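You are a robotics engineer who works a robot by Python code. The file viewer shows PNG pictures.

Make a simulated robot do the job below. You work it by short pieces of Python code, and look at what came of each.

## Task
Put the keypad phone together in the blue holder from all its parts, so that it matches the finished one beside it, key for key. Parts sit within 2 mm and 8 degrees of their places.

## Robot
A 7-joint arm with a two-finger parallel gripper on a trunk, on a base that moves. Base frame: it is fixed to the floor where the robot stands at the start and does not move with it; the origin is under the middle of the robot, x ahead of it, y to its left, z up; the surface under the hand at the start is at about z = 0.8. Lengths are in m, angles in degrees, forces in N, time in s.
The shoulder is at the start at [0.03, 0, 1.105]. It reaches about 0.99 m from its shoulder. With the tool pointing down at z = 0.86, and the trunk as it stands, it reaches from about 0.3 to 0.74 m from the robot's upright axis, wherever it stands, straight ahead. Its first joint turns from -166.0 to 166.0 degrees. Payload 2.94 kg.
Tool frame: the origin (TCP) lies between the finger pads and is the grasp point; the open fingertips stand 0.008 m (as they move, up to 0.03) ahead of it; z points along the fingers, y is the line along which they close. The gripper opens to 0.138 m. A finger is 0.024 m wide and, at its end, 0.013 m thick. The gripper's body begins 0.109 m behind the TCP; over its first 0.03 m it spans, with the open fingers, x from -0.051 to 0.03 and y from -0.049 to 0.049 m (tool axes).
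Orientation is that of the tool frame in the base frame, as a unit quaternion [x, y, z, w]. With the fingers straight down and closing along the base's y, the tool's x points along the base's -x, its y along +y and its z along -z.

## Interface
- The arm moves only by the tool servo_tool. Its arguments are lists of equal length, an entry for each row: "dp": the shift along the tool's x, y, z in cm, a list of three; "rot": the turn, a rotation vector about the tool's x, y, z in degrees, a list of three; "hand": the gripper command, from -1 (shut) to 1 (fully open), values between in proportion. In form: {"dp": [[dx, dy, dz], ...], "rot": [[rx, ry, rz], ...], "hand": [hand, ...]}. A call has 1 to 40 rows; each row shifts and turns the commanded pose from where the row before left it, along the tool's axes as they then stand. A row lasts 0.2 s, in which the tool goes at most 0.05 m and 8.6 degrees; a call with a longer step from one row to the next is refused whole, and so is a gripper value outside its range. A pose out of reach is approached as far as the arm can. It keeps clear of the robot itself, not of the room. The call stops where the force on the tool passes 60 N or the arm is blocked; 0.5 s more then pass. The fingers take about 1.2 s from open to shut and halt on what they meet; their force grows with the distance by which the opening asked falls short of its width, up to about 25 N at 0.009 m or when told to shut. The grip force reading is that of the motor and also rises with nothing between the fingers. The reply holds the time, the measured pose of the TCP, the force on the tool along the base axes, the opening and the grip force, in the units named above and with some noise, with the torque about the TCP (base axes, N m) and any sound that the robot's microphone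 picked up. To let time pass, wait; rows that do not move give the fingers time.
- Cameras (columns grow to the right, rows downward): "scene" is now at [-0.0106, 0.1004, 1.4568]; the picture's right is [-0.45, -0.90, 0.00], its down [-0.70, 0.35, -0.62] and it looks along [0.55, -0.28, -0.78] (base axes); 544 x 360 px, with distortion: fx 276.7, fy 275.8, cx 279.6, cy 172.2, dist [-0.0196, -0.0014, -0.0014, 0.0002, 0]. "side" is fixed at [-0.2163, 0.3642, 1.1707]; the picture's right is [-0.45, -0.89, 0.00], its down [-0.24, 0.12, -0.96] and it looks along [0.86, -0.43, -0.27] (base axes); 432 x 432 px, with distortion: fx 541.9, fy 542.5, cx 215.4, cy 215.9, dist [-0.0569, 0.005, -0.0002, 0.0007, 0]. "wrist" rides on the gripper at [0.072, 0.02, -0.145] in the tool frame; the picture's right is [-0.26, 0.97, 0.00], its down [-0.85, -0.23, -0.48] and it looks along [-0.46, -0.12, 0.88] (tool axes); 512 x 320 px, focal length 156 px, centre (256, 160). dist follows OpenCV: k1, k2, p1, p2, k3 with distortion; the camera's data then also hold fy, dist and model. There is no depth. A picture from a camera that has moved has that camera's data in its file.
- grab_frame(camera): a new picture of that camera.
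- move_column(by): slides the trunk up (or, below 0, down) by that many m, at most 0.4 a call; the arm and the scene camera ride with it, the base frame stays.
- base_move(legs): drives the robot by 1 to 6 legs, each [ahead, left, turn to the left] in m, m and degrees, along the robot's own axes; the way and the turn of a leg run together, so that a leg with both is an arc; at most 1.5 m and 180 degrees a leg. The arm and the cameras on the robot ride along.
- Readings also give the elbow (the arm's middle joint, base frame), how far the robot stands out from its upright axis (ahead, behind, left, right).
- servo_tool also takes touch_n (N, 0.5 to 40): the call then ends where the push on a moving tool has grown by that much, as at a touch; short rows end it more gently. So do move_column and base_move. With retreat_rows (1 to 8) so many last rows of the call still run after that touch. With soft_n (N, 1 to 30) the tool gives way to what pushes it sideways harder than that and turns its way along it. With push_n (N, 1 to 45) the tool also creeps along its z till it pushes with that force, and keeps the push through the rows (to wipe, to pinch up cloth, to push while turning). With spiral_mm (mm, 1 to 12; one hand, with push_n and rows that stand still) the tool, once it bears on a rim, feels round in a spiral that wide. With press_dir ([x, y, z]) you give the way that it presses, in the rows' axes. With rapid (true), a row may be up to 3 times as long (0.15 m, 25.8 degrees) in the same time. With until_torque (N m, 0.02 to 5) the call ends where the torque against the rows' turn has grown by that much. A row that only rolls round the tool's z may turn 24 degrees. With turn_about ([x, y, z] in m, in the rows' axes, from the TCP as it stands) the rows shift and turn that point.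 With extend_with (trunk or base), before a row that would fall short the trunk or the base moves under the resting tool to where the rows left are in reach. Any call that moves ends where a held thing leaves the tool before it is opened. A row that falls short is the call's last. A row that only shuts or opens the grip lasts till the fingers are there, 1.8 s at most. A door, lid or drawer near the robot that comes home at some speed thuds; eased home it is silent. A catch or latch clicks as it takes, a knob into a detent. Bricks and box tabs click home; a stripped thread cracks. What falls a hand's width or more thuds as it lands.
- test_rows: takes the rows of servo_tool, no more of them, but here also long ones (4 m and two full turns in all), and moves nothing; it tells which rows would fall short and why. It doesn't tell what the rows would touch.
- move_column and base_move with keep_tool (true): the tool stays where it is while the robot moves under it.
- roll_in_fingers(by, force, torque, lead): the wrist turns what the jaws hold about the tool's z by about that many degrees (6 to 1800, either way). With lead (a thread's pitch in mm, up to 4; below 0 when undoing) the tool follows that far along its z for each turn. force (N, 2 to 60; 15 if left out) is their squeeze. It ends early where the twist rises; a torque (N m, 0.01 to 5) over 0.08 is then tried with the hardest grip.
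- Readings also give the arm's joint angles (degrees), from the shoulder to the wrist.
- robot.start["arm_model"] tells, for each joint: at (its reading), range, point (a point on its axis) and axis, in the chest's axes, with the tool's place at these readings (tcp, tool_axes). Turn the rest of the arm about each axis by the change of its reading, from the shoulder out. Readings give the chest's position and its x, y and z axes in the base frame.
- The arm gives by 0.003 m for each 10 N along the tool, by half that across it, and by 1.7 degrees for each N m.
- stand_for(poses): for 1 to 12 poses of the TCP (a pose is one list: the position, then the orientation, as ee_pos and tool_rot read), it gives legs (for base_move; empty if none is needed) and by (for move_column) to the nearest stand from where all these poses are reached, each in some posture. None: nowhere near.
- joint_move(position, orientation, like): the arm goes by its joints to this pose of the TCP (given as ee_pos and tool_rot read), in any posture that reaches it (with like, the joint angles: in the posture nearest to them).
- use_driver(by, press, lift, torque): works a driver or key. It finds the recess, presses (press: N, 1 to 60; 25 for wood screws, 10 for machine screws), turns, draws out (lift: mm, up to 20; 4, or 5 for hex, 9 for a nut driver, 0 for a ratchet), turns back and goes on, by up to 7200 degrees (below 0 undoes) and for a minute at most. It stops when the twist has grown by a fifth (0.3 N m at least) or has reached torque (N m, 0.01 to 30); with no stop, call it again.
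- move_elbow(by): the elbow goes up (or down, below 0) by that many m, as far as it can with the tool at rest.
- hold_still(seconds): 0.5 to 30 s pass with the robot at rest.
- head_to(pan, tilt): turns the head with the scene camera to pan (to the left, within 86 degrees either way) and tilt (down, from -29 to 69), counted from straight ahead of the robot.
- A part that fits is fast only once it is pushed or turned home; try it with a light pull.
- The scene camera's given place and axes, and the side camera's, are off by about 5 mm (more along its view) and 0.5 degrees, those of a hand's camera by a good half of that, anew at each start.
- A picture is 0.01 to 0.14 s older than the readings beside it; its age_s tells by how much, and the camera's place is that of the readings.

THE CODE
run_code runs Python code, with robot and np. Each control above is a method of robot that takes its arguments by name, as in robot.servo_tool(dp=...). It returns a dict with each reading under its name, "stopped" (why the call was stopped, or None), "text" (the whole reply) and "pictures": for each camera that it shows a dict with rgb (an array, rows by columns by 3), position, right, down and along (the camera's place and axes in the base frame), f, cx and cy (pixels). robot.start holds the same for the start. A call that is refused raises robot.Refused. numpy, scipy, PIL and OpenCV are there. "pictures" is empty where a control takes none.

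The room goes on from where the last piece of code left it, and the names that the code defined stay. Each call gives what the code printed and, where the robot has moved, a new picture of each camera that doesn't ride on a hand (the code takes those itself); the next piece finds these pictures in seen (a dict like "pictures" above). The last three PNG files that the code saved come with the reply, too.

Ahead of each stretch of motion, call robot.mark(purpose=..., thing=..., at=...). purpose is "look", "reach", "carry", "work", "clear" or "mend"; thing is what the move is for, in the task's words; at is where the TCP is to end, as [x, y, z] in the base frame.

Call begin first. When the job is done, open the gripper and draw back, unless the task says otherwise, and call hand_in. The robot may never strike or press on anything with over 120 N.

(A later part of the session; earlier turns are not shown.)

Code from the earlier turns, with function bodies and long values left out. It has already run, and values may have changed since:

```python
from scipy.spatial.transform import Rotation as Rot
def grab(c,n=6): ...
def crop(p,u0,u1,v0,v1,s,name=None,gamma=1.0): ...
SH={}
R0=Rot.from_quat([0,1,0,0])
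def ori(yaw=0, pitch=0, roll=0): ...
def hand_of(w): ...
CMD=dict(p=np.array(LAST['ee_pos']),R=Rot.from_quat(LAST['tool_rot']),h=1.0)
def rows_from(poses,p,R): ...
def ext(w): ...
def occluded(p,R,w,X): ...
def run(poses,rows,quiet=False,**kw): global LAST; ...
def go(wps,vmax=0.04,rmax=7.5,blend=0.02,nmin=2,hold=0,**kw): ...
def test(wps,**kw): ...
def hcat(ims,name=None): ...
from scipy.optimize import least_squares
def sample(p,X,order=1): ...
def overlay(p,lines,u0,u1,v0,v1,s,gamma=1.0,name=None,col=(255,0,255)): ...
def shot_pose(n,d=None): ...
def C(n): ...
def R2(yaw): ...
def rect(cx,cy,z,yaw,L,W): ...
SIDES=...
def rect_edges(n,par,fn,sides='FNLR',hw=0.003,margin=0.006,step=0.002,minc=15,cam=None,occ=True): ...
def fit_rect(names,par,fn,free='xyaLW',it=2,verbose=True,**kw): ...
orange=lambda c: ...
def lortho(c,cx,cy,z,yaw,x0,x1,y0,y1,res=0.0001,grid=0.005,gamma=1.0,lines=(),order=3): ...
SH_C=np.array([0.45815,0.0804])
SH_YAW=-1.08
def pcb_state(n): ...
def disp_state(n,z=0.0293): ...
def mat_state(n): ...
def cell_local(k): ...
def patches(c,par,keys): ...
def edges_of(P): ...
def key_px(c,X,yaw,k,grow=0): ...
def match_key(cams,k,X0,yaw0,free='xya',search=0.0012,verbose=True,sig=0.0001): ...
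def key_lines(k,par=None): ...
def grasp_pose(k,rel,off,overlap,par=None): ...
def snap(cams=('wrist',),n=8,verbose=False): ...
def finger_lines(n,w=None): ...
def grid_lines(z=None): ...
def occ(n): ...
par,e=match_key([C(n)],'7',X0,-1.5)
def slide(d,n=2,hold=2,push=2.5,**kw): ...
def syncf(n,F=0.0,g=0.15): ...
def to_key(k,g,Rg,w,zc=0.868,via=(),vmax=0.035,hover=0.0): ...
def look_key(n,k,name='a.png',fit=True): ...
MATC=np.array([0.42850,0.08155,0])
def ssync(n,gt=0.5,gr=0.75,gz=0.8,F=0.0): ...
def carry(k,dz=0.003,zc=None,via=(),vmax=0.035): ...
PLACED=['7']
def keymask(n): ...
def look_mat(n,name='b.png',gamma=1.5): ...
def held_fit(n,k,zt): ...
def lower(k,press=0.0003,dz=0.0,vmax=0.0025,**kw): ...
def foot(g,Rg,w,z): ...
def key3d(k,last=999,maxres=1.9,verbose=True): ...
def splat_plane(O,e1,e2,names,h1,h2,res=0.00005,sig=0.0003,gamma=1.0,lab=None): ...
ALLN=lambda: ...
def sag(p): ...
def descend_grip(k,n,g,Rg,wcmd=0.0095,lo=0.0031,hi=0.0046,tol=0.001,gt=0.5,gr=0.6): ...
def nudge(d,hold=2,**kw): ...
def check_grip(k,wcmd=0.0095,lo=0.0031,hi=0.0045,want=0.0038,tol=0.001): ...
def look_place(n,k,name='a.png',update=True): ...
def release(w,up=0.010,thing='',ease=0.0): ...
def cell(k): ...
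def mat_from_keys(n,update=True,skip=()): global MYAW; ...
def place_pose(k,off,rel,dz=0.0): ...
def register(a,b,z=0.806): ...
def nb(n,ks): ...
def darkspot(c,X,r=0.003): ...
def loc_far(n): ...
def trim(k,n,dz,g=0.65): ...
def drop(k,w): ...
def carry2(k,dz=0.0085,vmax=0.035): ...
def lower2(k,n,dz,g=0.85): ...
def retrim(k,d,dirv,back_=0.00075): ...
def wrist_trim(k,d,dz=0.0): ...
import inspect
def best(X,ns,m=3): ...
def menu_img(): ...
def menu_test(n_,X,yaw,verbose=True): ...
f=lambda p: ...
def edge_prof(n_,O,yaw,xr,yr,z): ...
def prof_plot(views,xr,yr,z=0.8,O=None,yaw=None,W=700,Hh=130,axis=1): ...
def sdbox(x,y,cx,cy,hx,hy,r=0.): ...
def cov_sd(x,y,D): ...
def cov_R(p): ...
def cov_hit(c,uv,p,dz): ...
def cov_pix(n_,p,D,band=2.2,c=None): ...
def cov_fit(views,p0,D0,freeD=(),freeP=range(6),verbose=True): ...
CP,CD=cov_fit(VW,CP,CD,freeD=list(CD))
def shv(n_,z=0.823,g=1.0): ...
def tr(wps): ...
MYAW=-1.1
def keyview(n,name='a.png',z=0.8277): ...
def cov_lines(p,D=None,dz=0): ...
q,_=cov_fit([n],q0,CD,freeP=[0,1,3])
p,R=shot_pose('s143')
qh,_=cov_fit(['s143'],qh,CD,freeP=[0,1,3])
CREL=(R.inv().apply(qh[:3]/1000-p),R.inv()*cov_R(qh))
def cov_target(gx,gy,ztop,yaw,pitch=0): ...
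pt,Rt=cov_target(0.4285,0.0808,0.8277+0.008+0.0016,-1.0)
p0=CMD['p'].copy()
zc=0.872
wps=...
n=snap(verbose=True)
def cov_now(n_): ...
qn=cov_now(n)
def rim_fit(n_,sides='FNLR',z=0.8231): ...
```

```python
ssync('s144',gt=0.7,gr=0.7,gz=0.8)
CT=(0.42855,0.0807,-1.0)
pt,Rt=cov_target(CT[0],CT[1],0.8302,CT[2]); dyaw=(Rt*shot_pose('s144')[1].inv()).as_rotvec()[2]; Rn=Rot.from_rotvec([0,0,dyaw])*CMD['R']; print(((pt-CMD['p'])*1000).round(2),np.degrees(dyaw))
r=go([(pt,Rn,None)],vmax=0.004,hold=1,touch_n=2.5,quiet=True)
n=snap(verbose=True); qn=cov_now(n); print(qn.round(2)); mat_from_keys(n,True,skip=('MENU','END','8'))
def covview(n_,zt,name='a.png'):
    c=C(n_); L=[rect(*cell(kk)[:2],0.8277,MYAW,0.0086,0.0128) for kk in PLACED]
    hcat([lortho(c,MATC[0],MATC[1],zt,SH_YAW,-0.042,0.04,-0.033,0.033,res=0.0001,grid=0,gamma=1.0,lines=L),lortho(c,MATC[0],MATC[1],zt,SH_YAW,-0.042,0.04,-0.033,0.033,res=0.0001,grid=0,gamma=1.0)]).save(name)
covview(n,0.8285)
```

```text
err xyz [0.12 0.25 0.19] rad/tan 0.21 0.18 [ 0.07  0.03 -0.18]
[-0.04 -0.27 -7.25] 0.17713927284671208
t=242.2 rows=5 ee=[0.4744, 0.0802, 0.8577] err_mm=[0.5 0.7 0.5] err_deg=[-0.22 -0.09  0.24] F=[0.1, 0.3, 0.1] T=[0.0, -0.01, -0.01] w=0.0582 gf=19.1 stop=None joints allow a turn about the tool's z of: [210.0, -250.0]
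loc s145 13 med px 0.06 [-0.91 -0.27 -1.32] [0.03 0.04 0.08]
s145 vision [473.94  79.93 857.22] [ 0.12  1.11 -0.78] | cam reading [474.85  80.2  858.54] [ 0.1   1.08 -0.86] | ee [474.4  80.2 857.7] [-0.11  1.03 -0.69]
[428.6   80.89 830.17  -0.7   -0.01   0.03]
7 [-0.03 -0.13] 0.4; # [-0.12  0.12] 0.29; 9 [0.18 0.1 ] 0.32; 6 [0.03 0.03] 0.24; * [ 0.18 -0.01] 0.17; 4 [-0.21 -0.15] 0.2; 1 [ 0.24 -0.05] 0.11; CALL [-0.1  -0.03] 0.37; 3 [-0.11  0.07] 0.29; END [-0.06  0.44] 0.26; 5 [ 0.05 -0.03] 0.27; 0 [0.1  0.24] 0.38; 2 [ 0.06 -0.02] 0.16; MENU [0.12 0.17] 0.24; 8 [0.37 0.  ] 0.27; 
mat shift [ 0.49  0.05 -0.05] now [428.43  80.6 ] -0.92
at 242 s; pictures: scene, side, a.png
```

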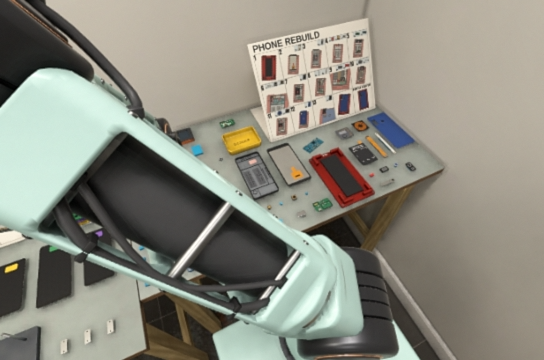

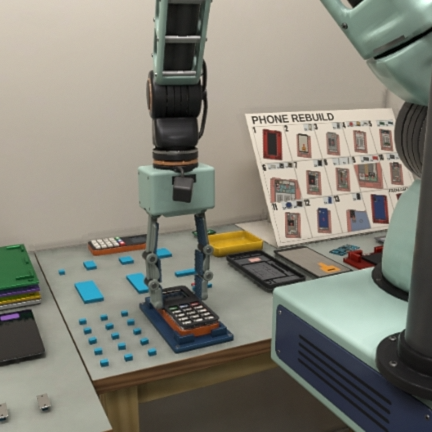

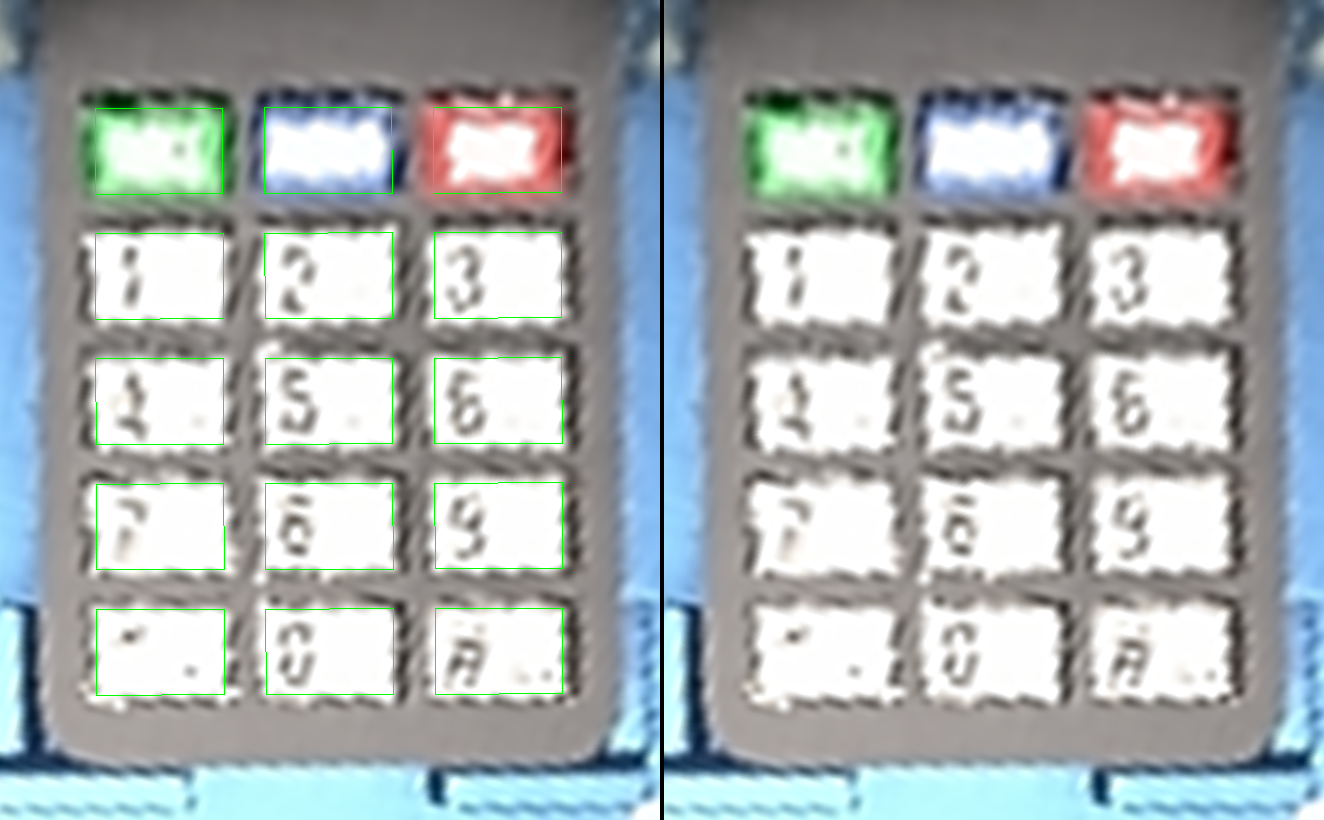

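```python
p0=CMD['p'].copy(); poses=[(p0+[0,0,-d],CMD['R'],CMD['h']) for d in(0.001,0.002,0.003,0.004,0.0048,0.0056,0.0056)]
r=run(poses,rows_from(poses,CMD['p'],CMD['R']),quiet=True,touch_n=3.5)
n=snap(verbose=True); qn=cov_now(n); print(qn.round(2)); mat_from_keys(n,True,skip=('MENU','END','8'))
covview(n,0.827); overlay(C(n),cov_lines(qn),170,340,40,190,7,name='b.png')
```

```text
t=243.8 rows=7 ee=[0.4743, 0.0797, 0.8528] err_mm=[0.4 0.2 1.2] err_deg=[-0.11 -0.1   0.01] F=[0.6, 0.0, 2.5] T=[0.02, 0.06, 0.0] w=0.0582 gf=19.4 stop=None joints allow a turn about the tool's z of: [210.0, -250.0]
loc s146 13 med px 0.06 [ 0.58  0.41 -1.67] [0.13 0.05 0.03]
s146 vision [474.19  79.42 852.53] [ 0.16  1.18 -0.84] | cam reading [473.61  79.02 854.2 ] [ 0.03  1.13 -0.87] | ee [474.3  79.7 852.8] [ 0.    1.03 -0.92]
[428.82  80.45 825.54  -0.76   0.06   0.06]
7 [ 0.07 -0.06] 0.38; # [-0.1   0.07] 0.4; 9 [0.02 0.15] 0.33; 6 [0.13 0.08] 0.29; * [ 0.06 -0.06] 0.31; 4 [-0.07 -0.16] 0.38; 1 [ 0.03 -0.12] 0.24; CALL [-0.04 -0.06] 0.39; 3 [0.01 0.11] 0.3; END [-0.08  0.24] 0.31; 5 [ 0.07 -0.01] 0.33; 0 [0.1  0.18] 0.33; 2 [ 0.   -0.03] 0.22; MENU [-0.04  0.09] 0.36; 8 [0.23 0.01] 0.26; 
mat shift [ 0.17 -0.14 -0.03] now [428.6   80.47] -0.95
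at 244 s; pictures: scene, side, a.png, b.png
```

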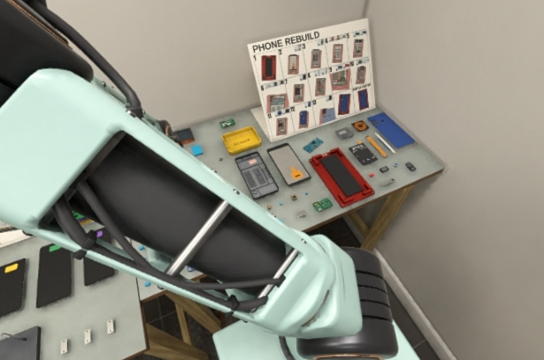

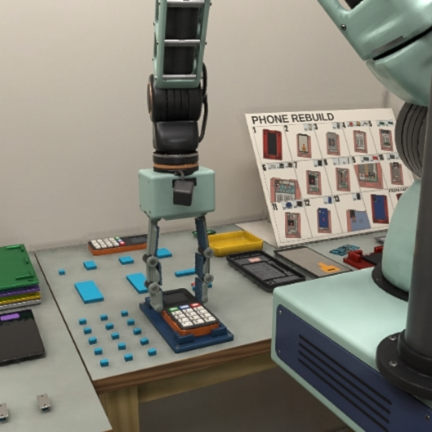

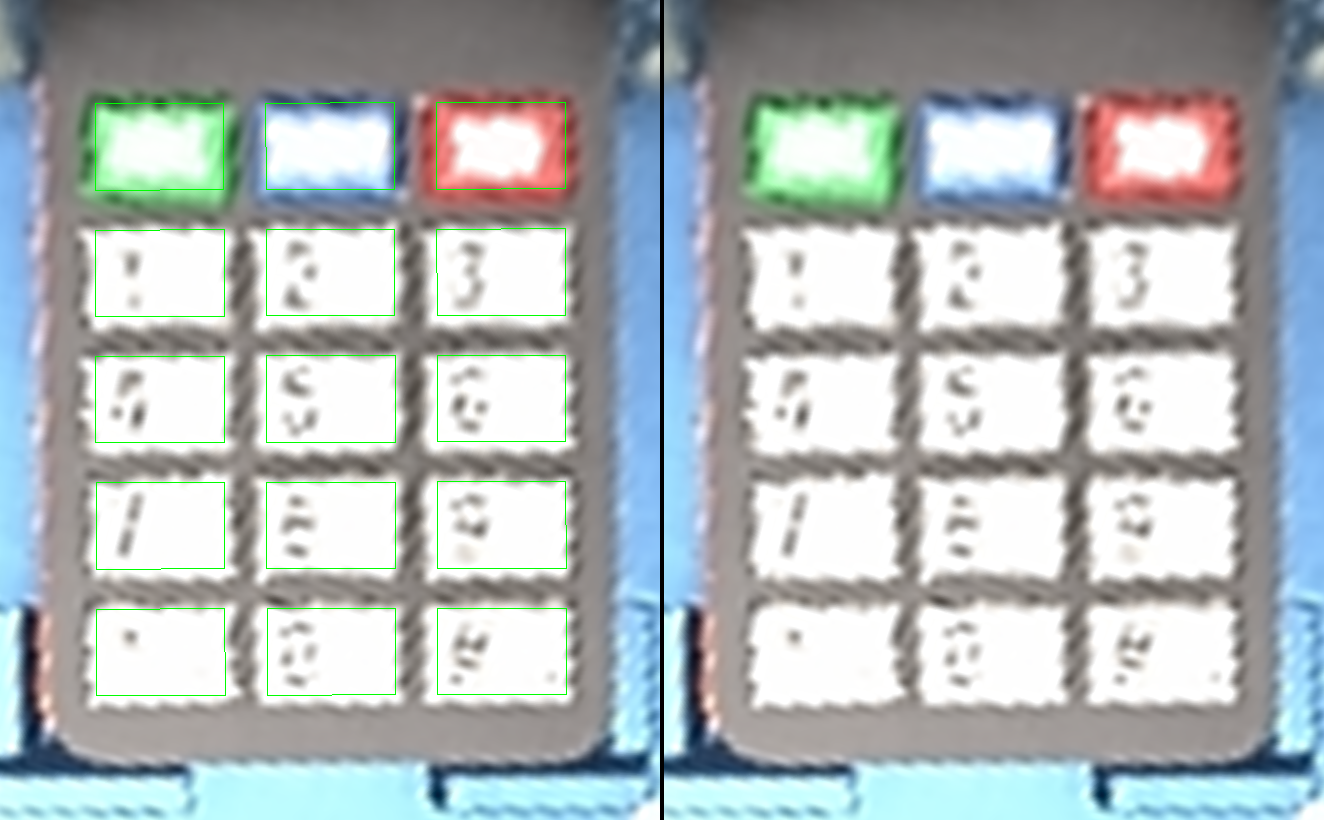

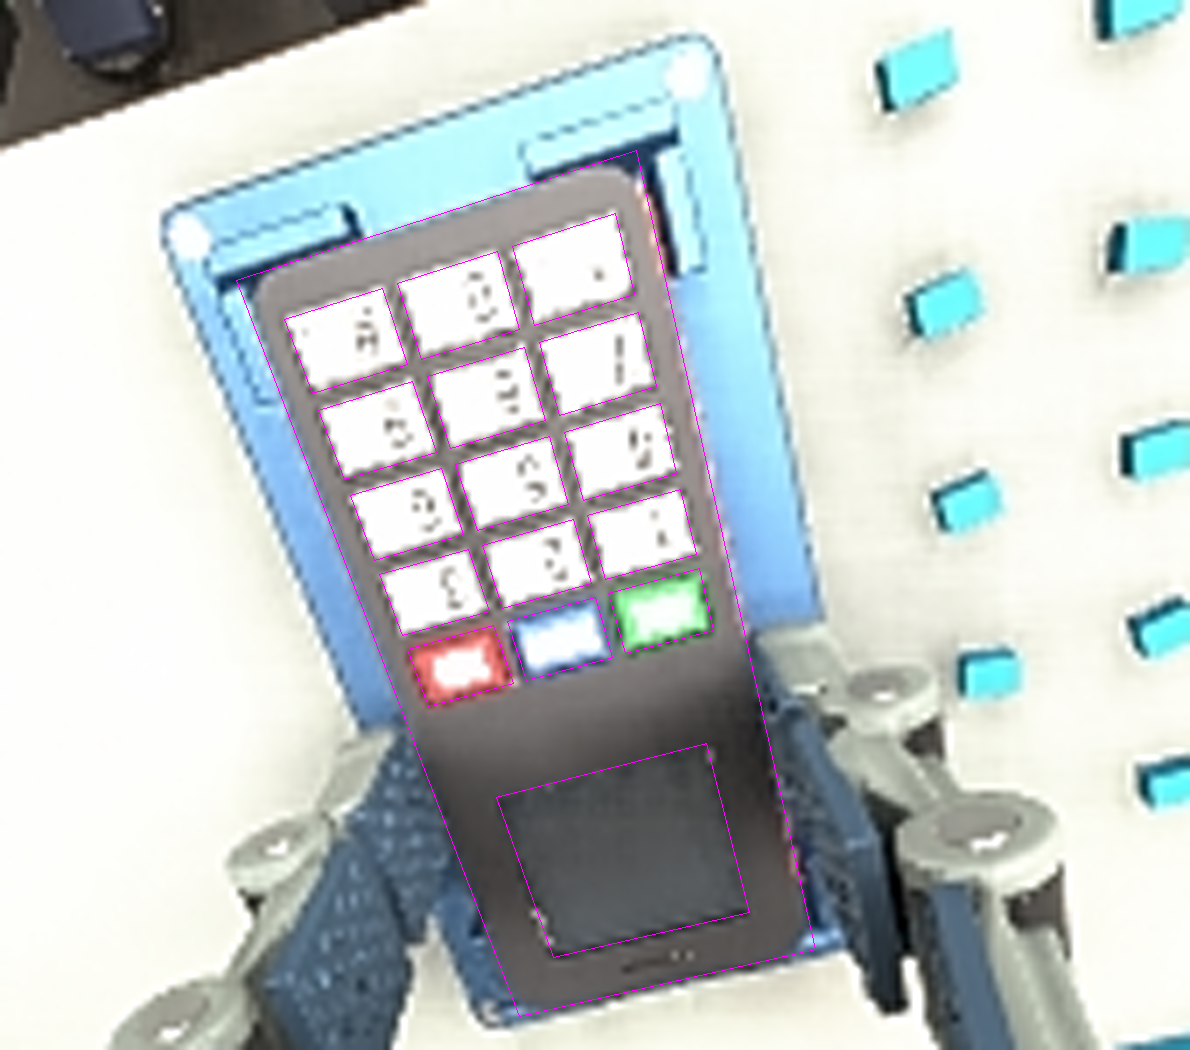

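```python
ssync(n,gt=0.5,gr=0.5,gz=0.0)
r=release(0.066,up=0.006,thing='front cover',ease=0.0005)
pp=np.array([0.474,0.0801,0.8585]); robot.mark(purpose='work',thing='front cover',at=[0.474,0.0801,0.8553])
Rv=Rot.from_rotvec([-0.001,0,0])*ori(-0.95)
poses=[(np.r_[pp[:2],0.856],Rv,hand_of(0.066)),(pp,Rv,hand_of(0.066)),(pp,Rv,hand_of(0.066)),(pp,Rv,hand_of(0.040))]
r=run(poses,rows_from(poses,CMD['p'],CMD['R']),quiet=True)
n=snap(verbose=True); mat_from_keys(n,True)
overlay(C(n),cov_lines(np.array([428.9,80.9,824.7,-1.0,0,0])),170,340,40,190,7,name='b.png')
```

```text
err xyz [ 0.3  -0.1   0.89] rad/tan 0.24 -0.2 [0.05 0.05 0.09]
t=244.6 rows=2 ee=[0.4742, 0.0797, 0.8527] err_mm=[0.2 0.2 0.6] err_deg=[-0.12 -0.1  -0.  ] F=[0.4, -0.7, -0.6] T=[0.01, 0.03, -0.02] w=0.0665 gf=0.0 stop=None joints allow a turn about the tool's z of: [210.0, -250.0]
t=246.0 rows=4 ee=[0.4746, 0.0794, 0.8579] err_mm=[ 0.6 -0.7 -0.6] err_deg=[ 0.06 -0.11  0.03] F=[-0.5, -1.0, 0.4] T=[-0.05, 0.02, 0.01] w=0.0405 gf=0.1 stop=None mean force: [0.2, -0.09, 0.2] joints allow a turn about the tool's z of: [210.0, -250.0]
loc s147 14 med px 0.05 [-1.43 -0.2  -1.24] [0.09 0.07 0.02]
s147 vision [473.41  79.48 858.26] [ 0.15  0.05 -0.84] | cam reading [474.84  79.68 859.5 ] [ 0.06 -0.02 -0.86] | ee [474.6  79.4 857.9] [ 0.   -0.11 -0.92]
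7 [0.14 0.01] 0.39; # [-0.09  0.05] 0.46; 9 [-0.01  0.13] 0.2; 6 [0.07 0.13] 0.22; * [-0.12 -0.11] 0.19; 4 [-0.03 -0.11] 0.4; 1 [ 0.09 -0.1 ] 0.17; CALL [-0.02  0.01] 0.32; 3 [0.05 0.05] 0.28; END [-0.09  0.19] 0.34; 5 [-0.   -0.06] 0.31; 0 [0.02 0.15] 0.45; 2 [ 0.03 -0.07] 0.19; MENU [0.   0.15] 0.37; 8 [ 0.18 -0.03] 0.31; 
mat shift [0.11 0.05 0.05] now [428.71  80.52] -0.89
at 246 s; pictures: scene, side, b.png
```

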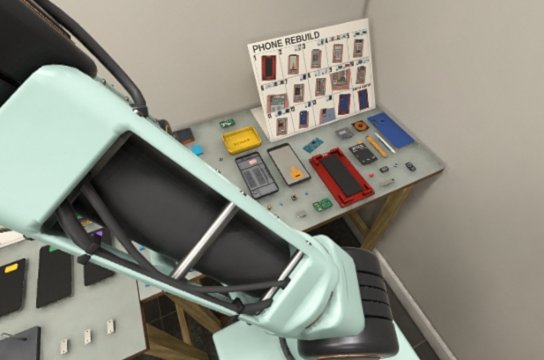

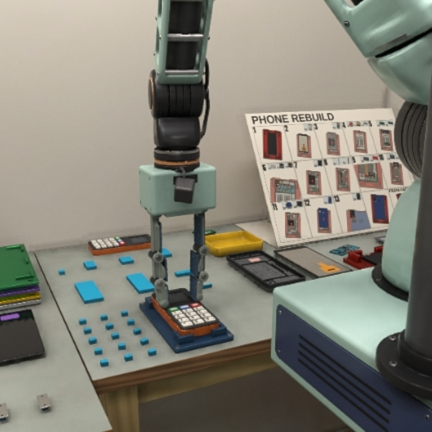

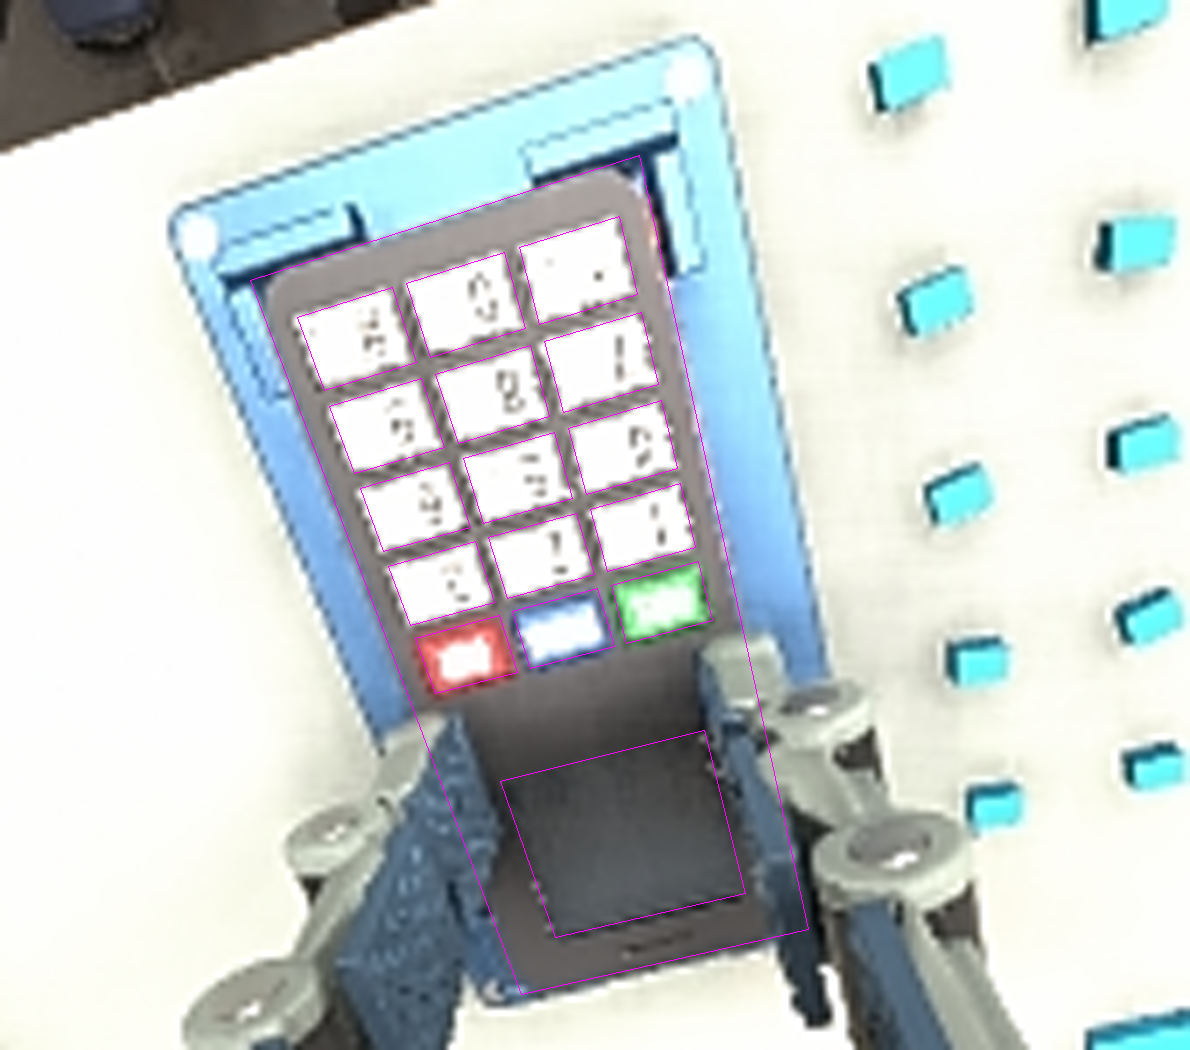

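```python
p0=CMD['p'].copy(); poses=[(p0,CMD['R'],CMD['h'])]*8
r=run(poses,rows_from(poses,CMD['p'],CMD['R']),quiet=True,push_n=15); print(r['text'])
n=snap(verbose=True); mat_from_keys(n,True)
p,R=shot_pose(n); print('tip z',(p[2]-ext(r['grip_width'])-0.0002)*1000)
overlay(C(n),cov_lines(np.array([428.9,80.9,824.7,-1.0,0,0])),170,340,40,190,7,name='b.png')
```

```text
t=247.8 rows=8 ee=[0.4748, 0.0809, 0.8549] err_mm=[ 0.8  0.8 -3.6] err_deg=[ 0.17 -0.34  0.15] F=[-0.8, -0.1, 15.3] T=[-0.02, 0.02, -0.02] w=0.0407 gf=0.7 stop=None mean force: [-0.83, 0.49, 12.44] joints allow a turn about the tool's z of: [210.0, -250.0] heard: snap, snap
t: 247.8
ee_pos: [0.4748, 0.0809, 0.8549]
tool_rot: [0.007, 1.0, 0.001, 0.003]
wrist_force: [-0.8, -0.1, 15.3]
mean force: [-0.83, 0.49, 12.44]
wrist_torque: [-0.02, 0.02, -0.02]
grip_width: 0.0407
gripper_force: 0.7
joint angles: [-63.8, 32.9, -46.7, 127.4, 42.4, 36.1, -13.3]
elbow: [0.2466, 0.1117, 1.3947]
joints allow a turn about the tool's z of: [210.0, -250.0]
trunk travel left (down, up): [-0.325, 0.129]
robot x, y, heading: [0.1023, -0.0706, 0.1]
stands out: [0.425, 0.283, 0.283, 0.283]
chest position: [0.0994, -0.0709, 1.1053]
chest axes: [[1.0, 0.0, 0.001], [0.0, 1.0, 0.0003], [-0.001, -0.0003, 1.0]]
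head pan, tilt: [-26.5, 51.7]
heard: snap, snap
loc s148 14 med px 0.06 [-0.4   0.44 -0.08] [0.   0.05 0.07]
s148 vision [474.03  80.42 854.64] [ 0.3  -0.13 -0.88] | cam reading [474.43  79.97 854.72] [ 0.3  -0.18 -0.94] | ee [474.8  80.9 854.9] [ 0.11 -0.34 -0.8 ]
7 [-0.03 -0.2 ] 0.19; # [0.13 0.11] 0.38; 9 [0.   0.14] 0.53; 6 [0.03 0.08] 0.29; * [-0.09  0.03] 0.26; 4 [-0.16 -0.11] 0.38; 1 [ 0.19 -0.13] 0.16; CALL [-0.01 -0.04] 0.31; 3 [0.03 0.08] 0.35; END [-0.08  0.3 ] 0.33; 5 [ 0.01 -0.01] 0.36; 0 [0.04 0.12] 0.36; 2 [ 0.05 -0.06] 0.21; MENU [-0.02 -0.06] 0.37; 8 [0.08 0.02] 0.27; 
mat shift [ 0.36 -0.15 -0.11] now [429.07  80.36] -1.0
tip z 824.0445700922786
at 248 s; pictures: scene, side, b.png
```

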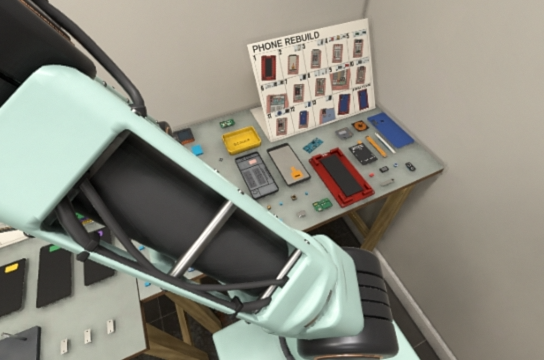

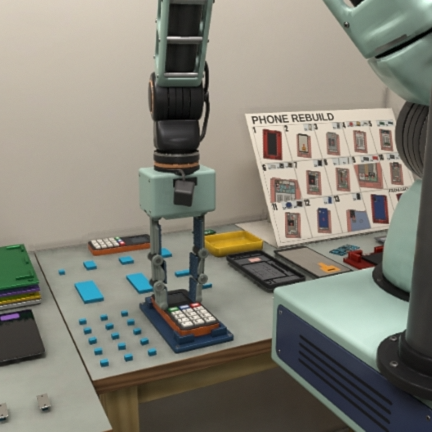

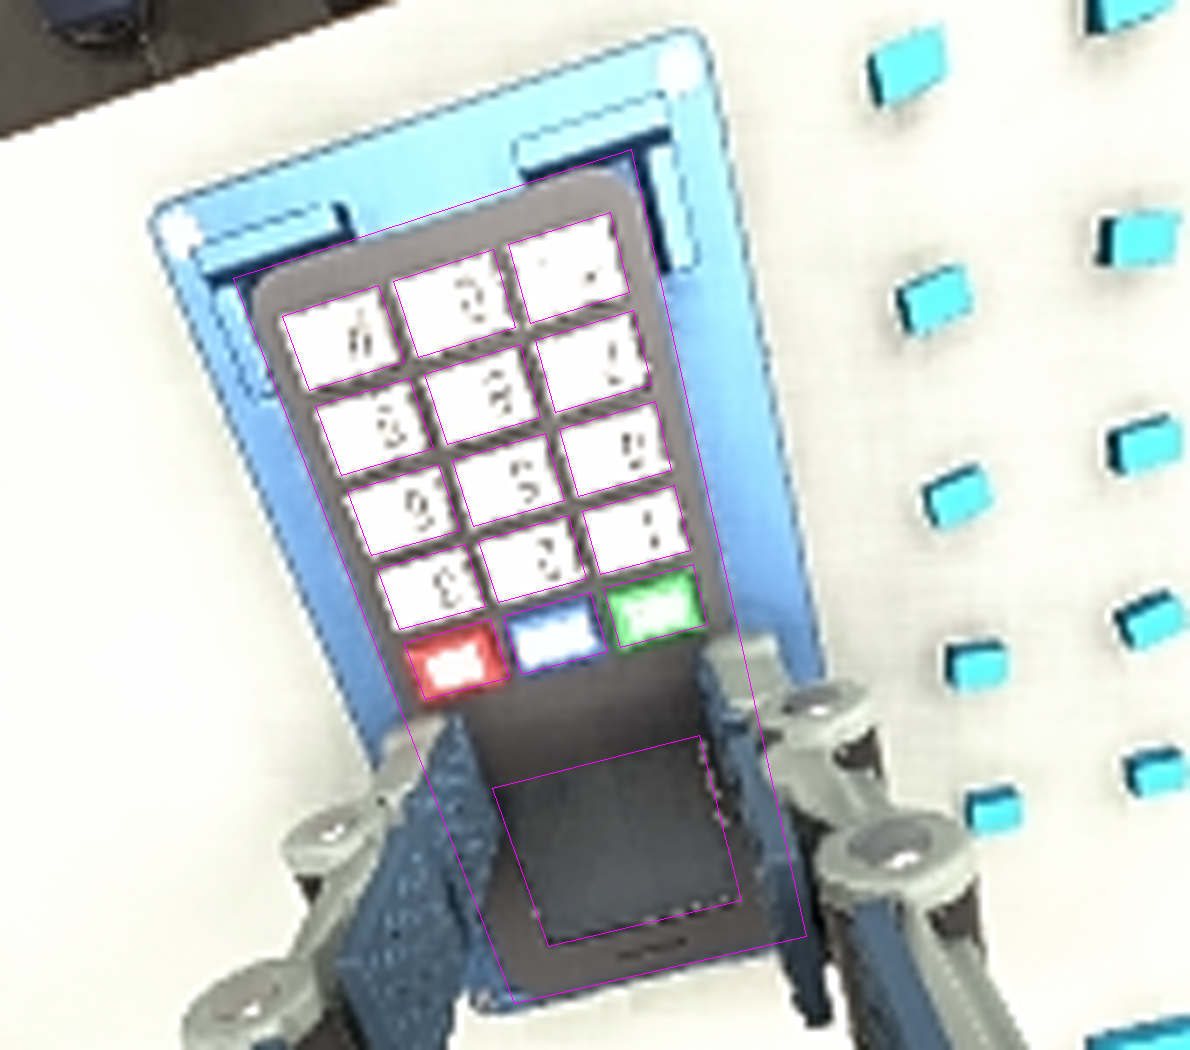

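```python
SIDE148=grab('side',24)
p0=CMD['p'].copy(); poses=[(p0,CMD['R'],CMD['h'])]*5
r=run(poses,rows_from(poses,CMD['p'],CMD['R']),quiet=True,push_n=26)
n=snap(verbose=True); mat_from_keys(n,True)
p,R=shot_pose(n); print('tip z',(p[2]-ext(r['grip_width'])-0.0002)*1000)
SIDE149=grab('side',24)
hcat([crop(s_,150,230,290,345,9) for s_ in(SIDE148,SIDE149)]).save('a.png')
```

```text
t=249.0 rows=5 ee=[0.4751, 0.0808, 0.8546] err_mm=[ 0.3 -0.1 -0.3] err_deg=[ 0.05 -0.34  0.15] F=[-2.2, 0.2, 25.2] T=[0.03, 0.04, -0.01] w=0.0411 gf=2.2 stop=None mean force: [-2.01, 0.37, 23.96] joints allow a turn about the tool's z of: [210.0, -250.0]
loc s149 14 med px 0.07 [-0.38  0.45 -0.08] [0.01 0.07 0.09]
s149 vision [474.35  80.24 854.42] [ 0.25 -0.16 -0.87] | cam reading [474.73  79.8  854.5 ] [ 0.24 -0.22 -0.96] | ee [475.1  80.8 854.6] [ 0.   -0.34 -0.8 ]
7 [-0.05 -0.18] 0.16; # [0.11 0.15] 0.35; 9 [0.07 0.07] 0.47; 6 [0.08 0.1 ] 0.22; * [0.   0.02] 0.24; 4 [-0.19 -0.15] 0.38; 1 [ 0.03 -0.11] 0.18; CALL [ 0.01 -0.09] 0.33; 3 [0.06 0.07] 0.3; END [-0.1   0.29] 0.34; 5 [ 0.06 -0.01] 0.36; 0 [0.04 0.2 ] 0.46; 2 [-0.  0.] 0.15; MENU [-0.01 -0.09] 0.35; 8 [0.05 0.03] 0.27; 
mat shift [ 0.32 -0.12  0.07] now [429.39  80.25] -0.94
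tip z 823.8177412451143
at 249 s; pictures: scene, side, a.png
```

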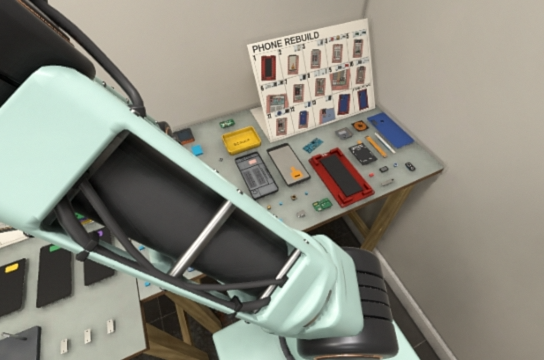

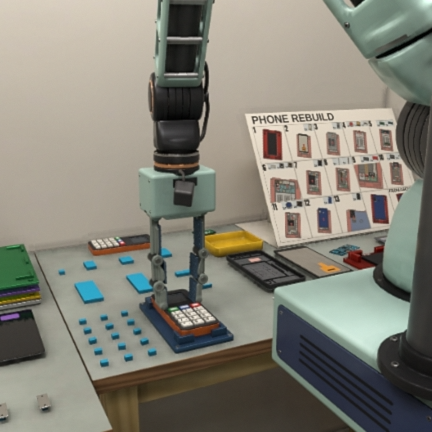

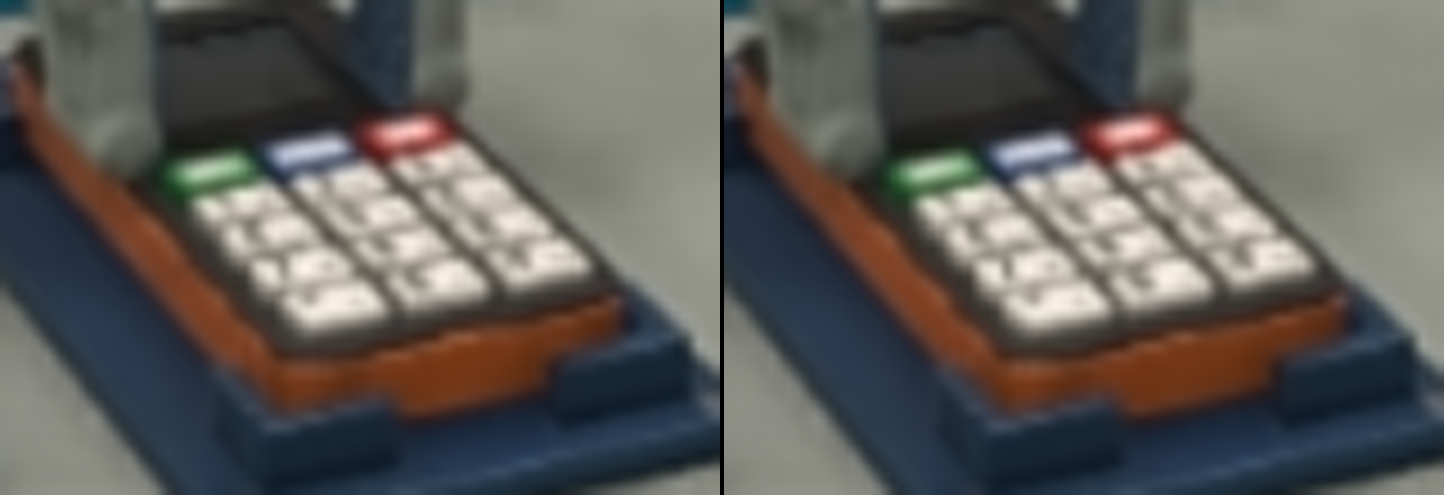

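```python
CMD['p']=np.array([0.4743,0.0802,0.8544-0.0075]); p0=CMD['p'].copy()
pk=np.array([0.413,0.0805,0.8615]); robot.mark(purpose='work',thing='front cover',at=[0.413,0.0805,0.8548])
r=go([(np.r_[p0[:2],0.8625],None,None),(pk,None,hand_of(0.051))],vmax=0.02,blend=0.003,quiet=True)
n=snap(verbose=True); mat_from_keys(n,True)
def phone_lines(): return cov_lines(np.array([MATC[0]*1000,MATC[1]*1000,824.6,MYAW,0,0]))
overlay(C(n),phone_lines()+finger_lines(n),190,330,90,200,8,name='b.png')
```

```text
t=250.7 rows=6 ee=[0.4134, 0.0805, 0.861] err_mm=[ 0.4  0.  -0.5] err_deg=[ 0.29 -0.12  0.03] F=[-0.1, -0.8, 0.5] T=[-0.05, -0.04, 0.02] w=0.0514 gf=0.0 stop=None joints allow a turn about the tool's z of: [210.0, -260.0] heard: pop
loc s150 10 med px 0.06 [-0.21  0.36  0.66] [ 0.01 -0.04  0.12]
s150 vision [412.57  79.56 860.61] [ 0.33 -0.01 -0.85] | cam reading [412.78  79.19 859.95] [ 0.32  0.03 -0.98] | ee [413.4  80.5 861. ] [ 0.23 -0.11 -0.92]
7 [-0.15  0.31] 0.44; # [ 0.39 -0.18] 0.31; 9 [ 0.32 -0.14] 0.47; 6 [-0.18 -0.01] 0.31; * [0.13 0.11] 0.3; 4 [-0.52  0.  ] 0.33; 1 [-0.21  0.18] 0.1; 3 [-0.32 -0.09] 0.34; END [-0.04  0.04] 0.46; 5 [ 0.1  -0.11] 0.36; 0 [ 0.1  -0.03] 0.2; 2 [0.1  0.16] 0.23; MENU [0.12 0.  ] 0.26; 8 [0.03 0.11] 0.31; 
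mat shift [ 0.64 -0.36  0.41] now [430.03  79.89] -0.53
at 251 s; pictures: scene, side, b.png
```

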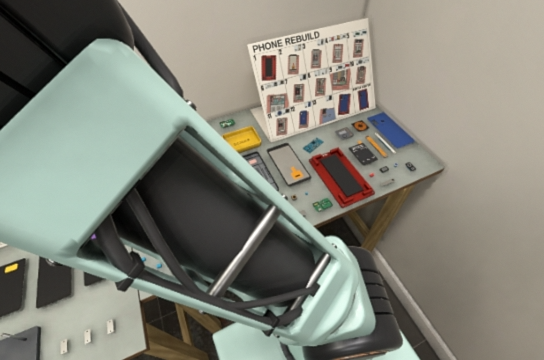

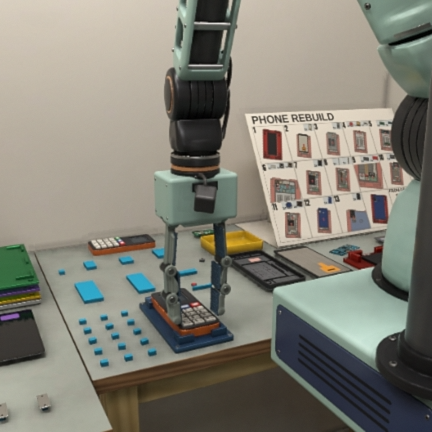

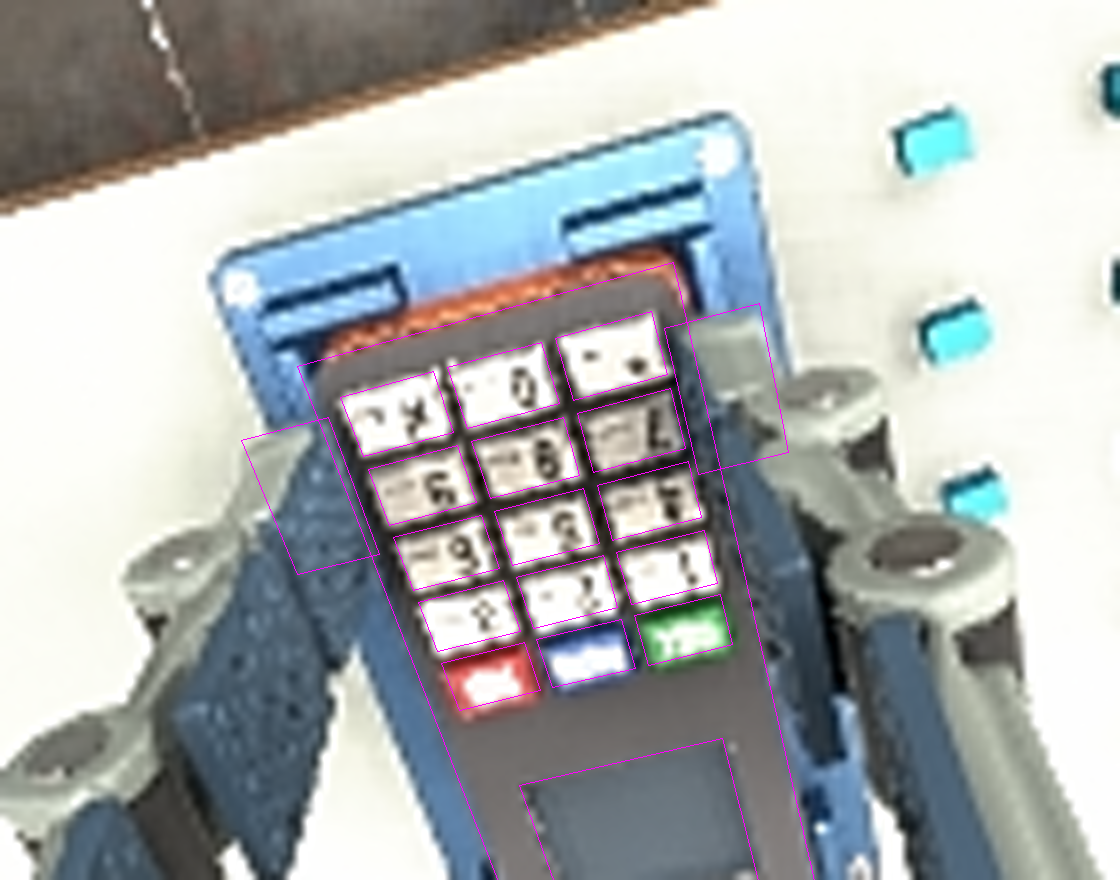

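```python
SIDE150=grab('side',24)
hcat([crop(s_,145,230,280,345,8) for s_ in(SIDE149,SIDE150)]).save('a.png')
covview('s150',0.8277,'b.png')
hcat([shv('s150',z=0.8246),shv('s149',z=0.8246),shv('s147',z=0.8246)]).save('c.png')
```

```text
at 251 s; pictures: a.png, b.png, c.png
```

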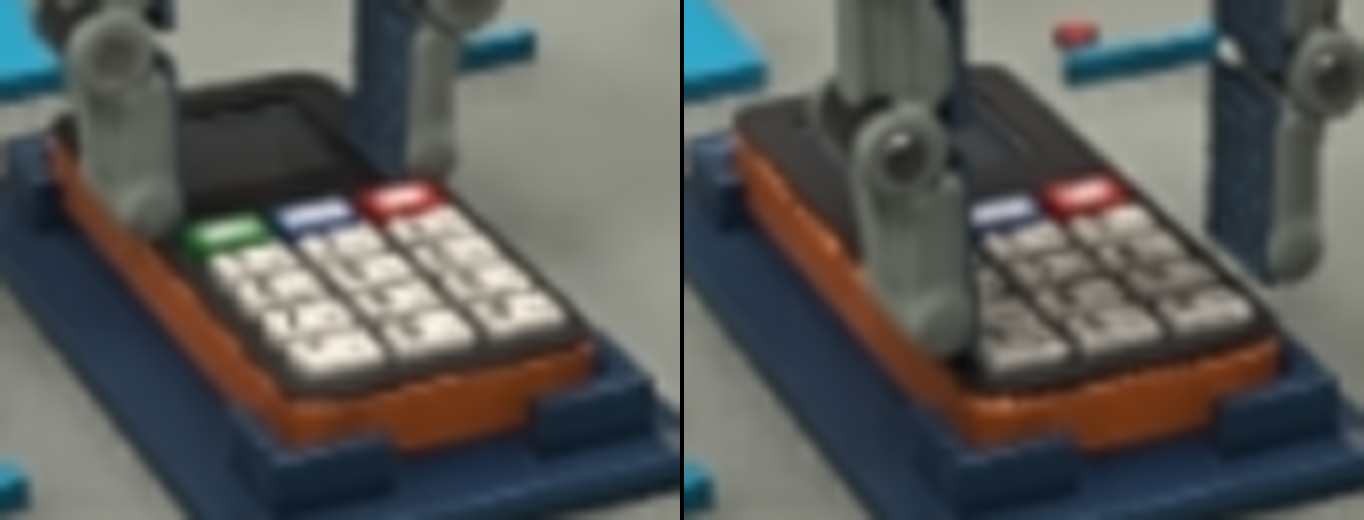

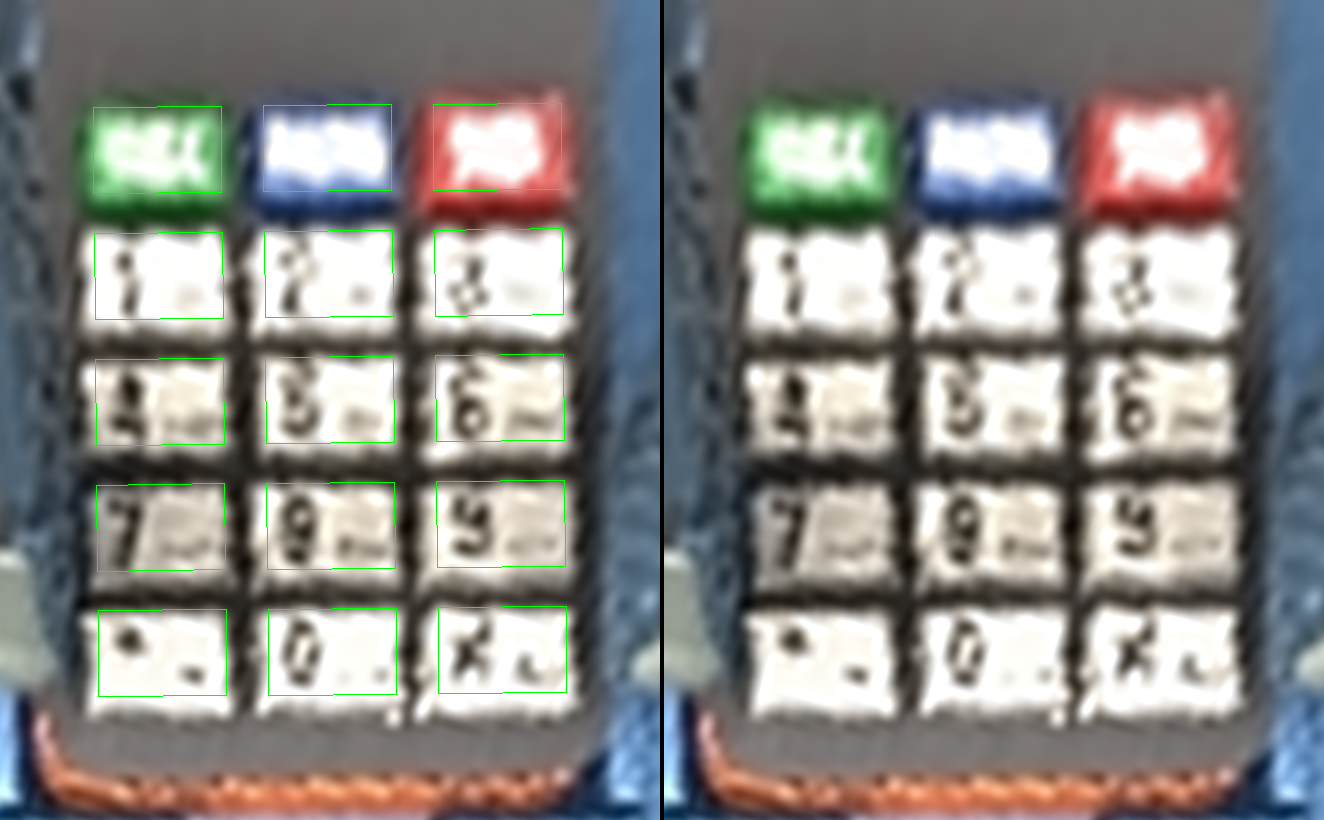

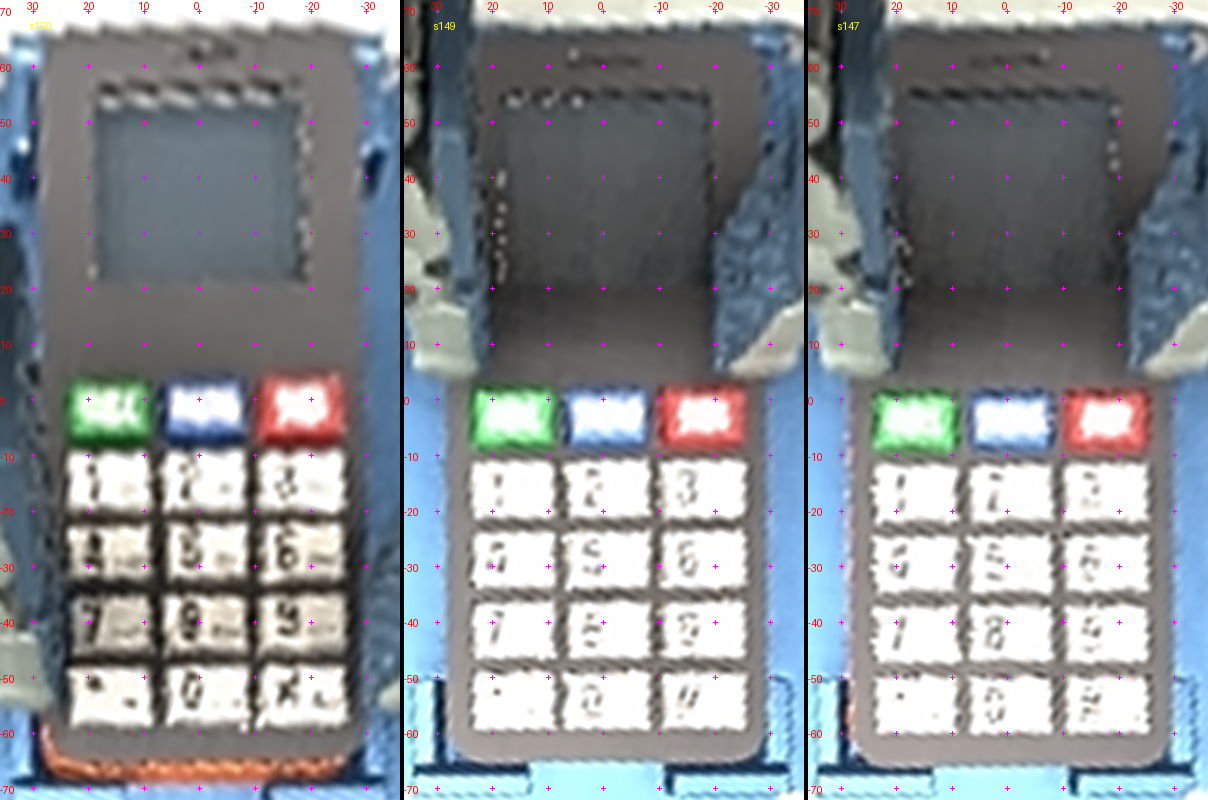

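```python
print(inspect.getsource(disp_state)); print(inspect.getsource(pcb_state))
for k,v in list(globals().items()):
    if k.upper()==k and isinstance(v,(np.ndarray,float,list,tuple)) and k.startswith(('D','P','B','FIN','F')) and np.size(v)<12:
        print(k,v)
scr=lambda c:-c[...,0]
par=[0.4962,0.0797,0.8225,-1.0,0.034,0.037]
for nm in(['s138'],['s141'],['s101'],['s108'],['s80'],['s31'],['s138','s101','s108','s80','s48']):
    try: fit_rect(nm,par,scr,free='xyaLW' if len(nm)==1 else 'xyzaLW',margin=0.003,hw=0.0025)
    except Exception as e: print(nm,e)
```

```text
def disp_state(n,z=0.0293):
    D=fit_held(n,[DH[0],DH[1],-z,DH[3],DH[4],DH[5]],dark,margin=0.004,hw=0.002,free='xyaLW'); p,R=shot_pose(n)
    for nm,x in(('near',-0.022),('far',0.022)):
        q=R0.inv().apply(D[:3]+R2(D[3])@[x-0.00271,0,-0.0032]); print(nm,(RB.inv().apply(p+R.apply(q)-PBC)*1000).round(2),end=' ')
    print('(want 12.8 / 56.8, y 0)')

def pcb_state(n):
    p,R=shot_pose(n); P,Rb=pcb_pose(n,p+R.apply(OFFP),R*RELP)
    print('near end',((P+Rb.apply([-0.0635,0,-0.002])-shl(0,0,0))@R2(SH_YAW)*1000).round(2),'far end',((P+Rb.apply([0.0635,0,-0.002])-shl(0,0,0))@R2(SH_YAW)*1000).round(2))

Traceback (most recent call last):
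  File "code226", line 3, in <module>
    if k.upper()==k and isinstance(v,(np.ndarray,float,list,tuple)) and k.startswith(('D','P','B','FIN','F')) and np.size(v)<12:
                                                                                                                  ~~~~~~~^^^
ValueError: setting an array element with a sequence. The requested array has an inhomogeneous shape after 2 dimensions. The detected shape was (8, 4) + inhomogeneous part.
at 251 s; pictures: none, as the robot has not moved
```

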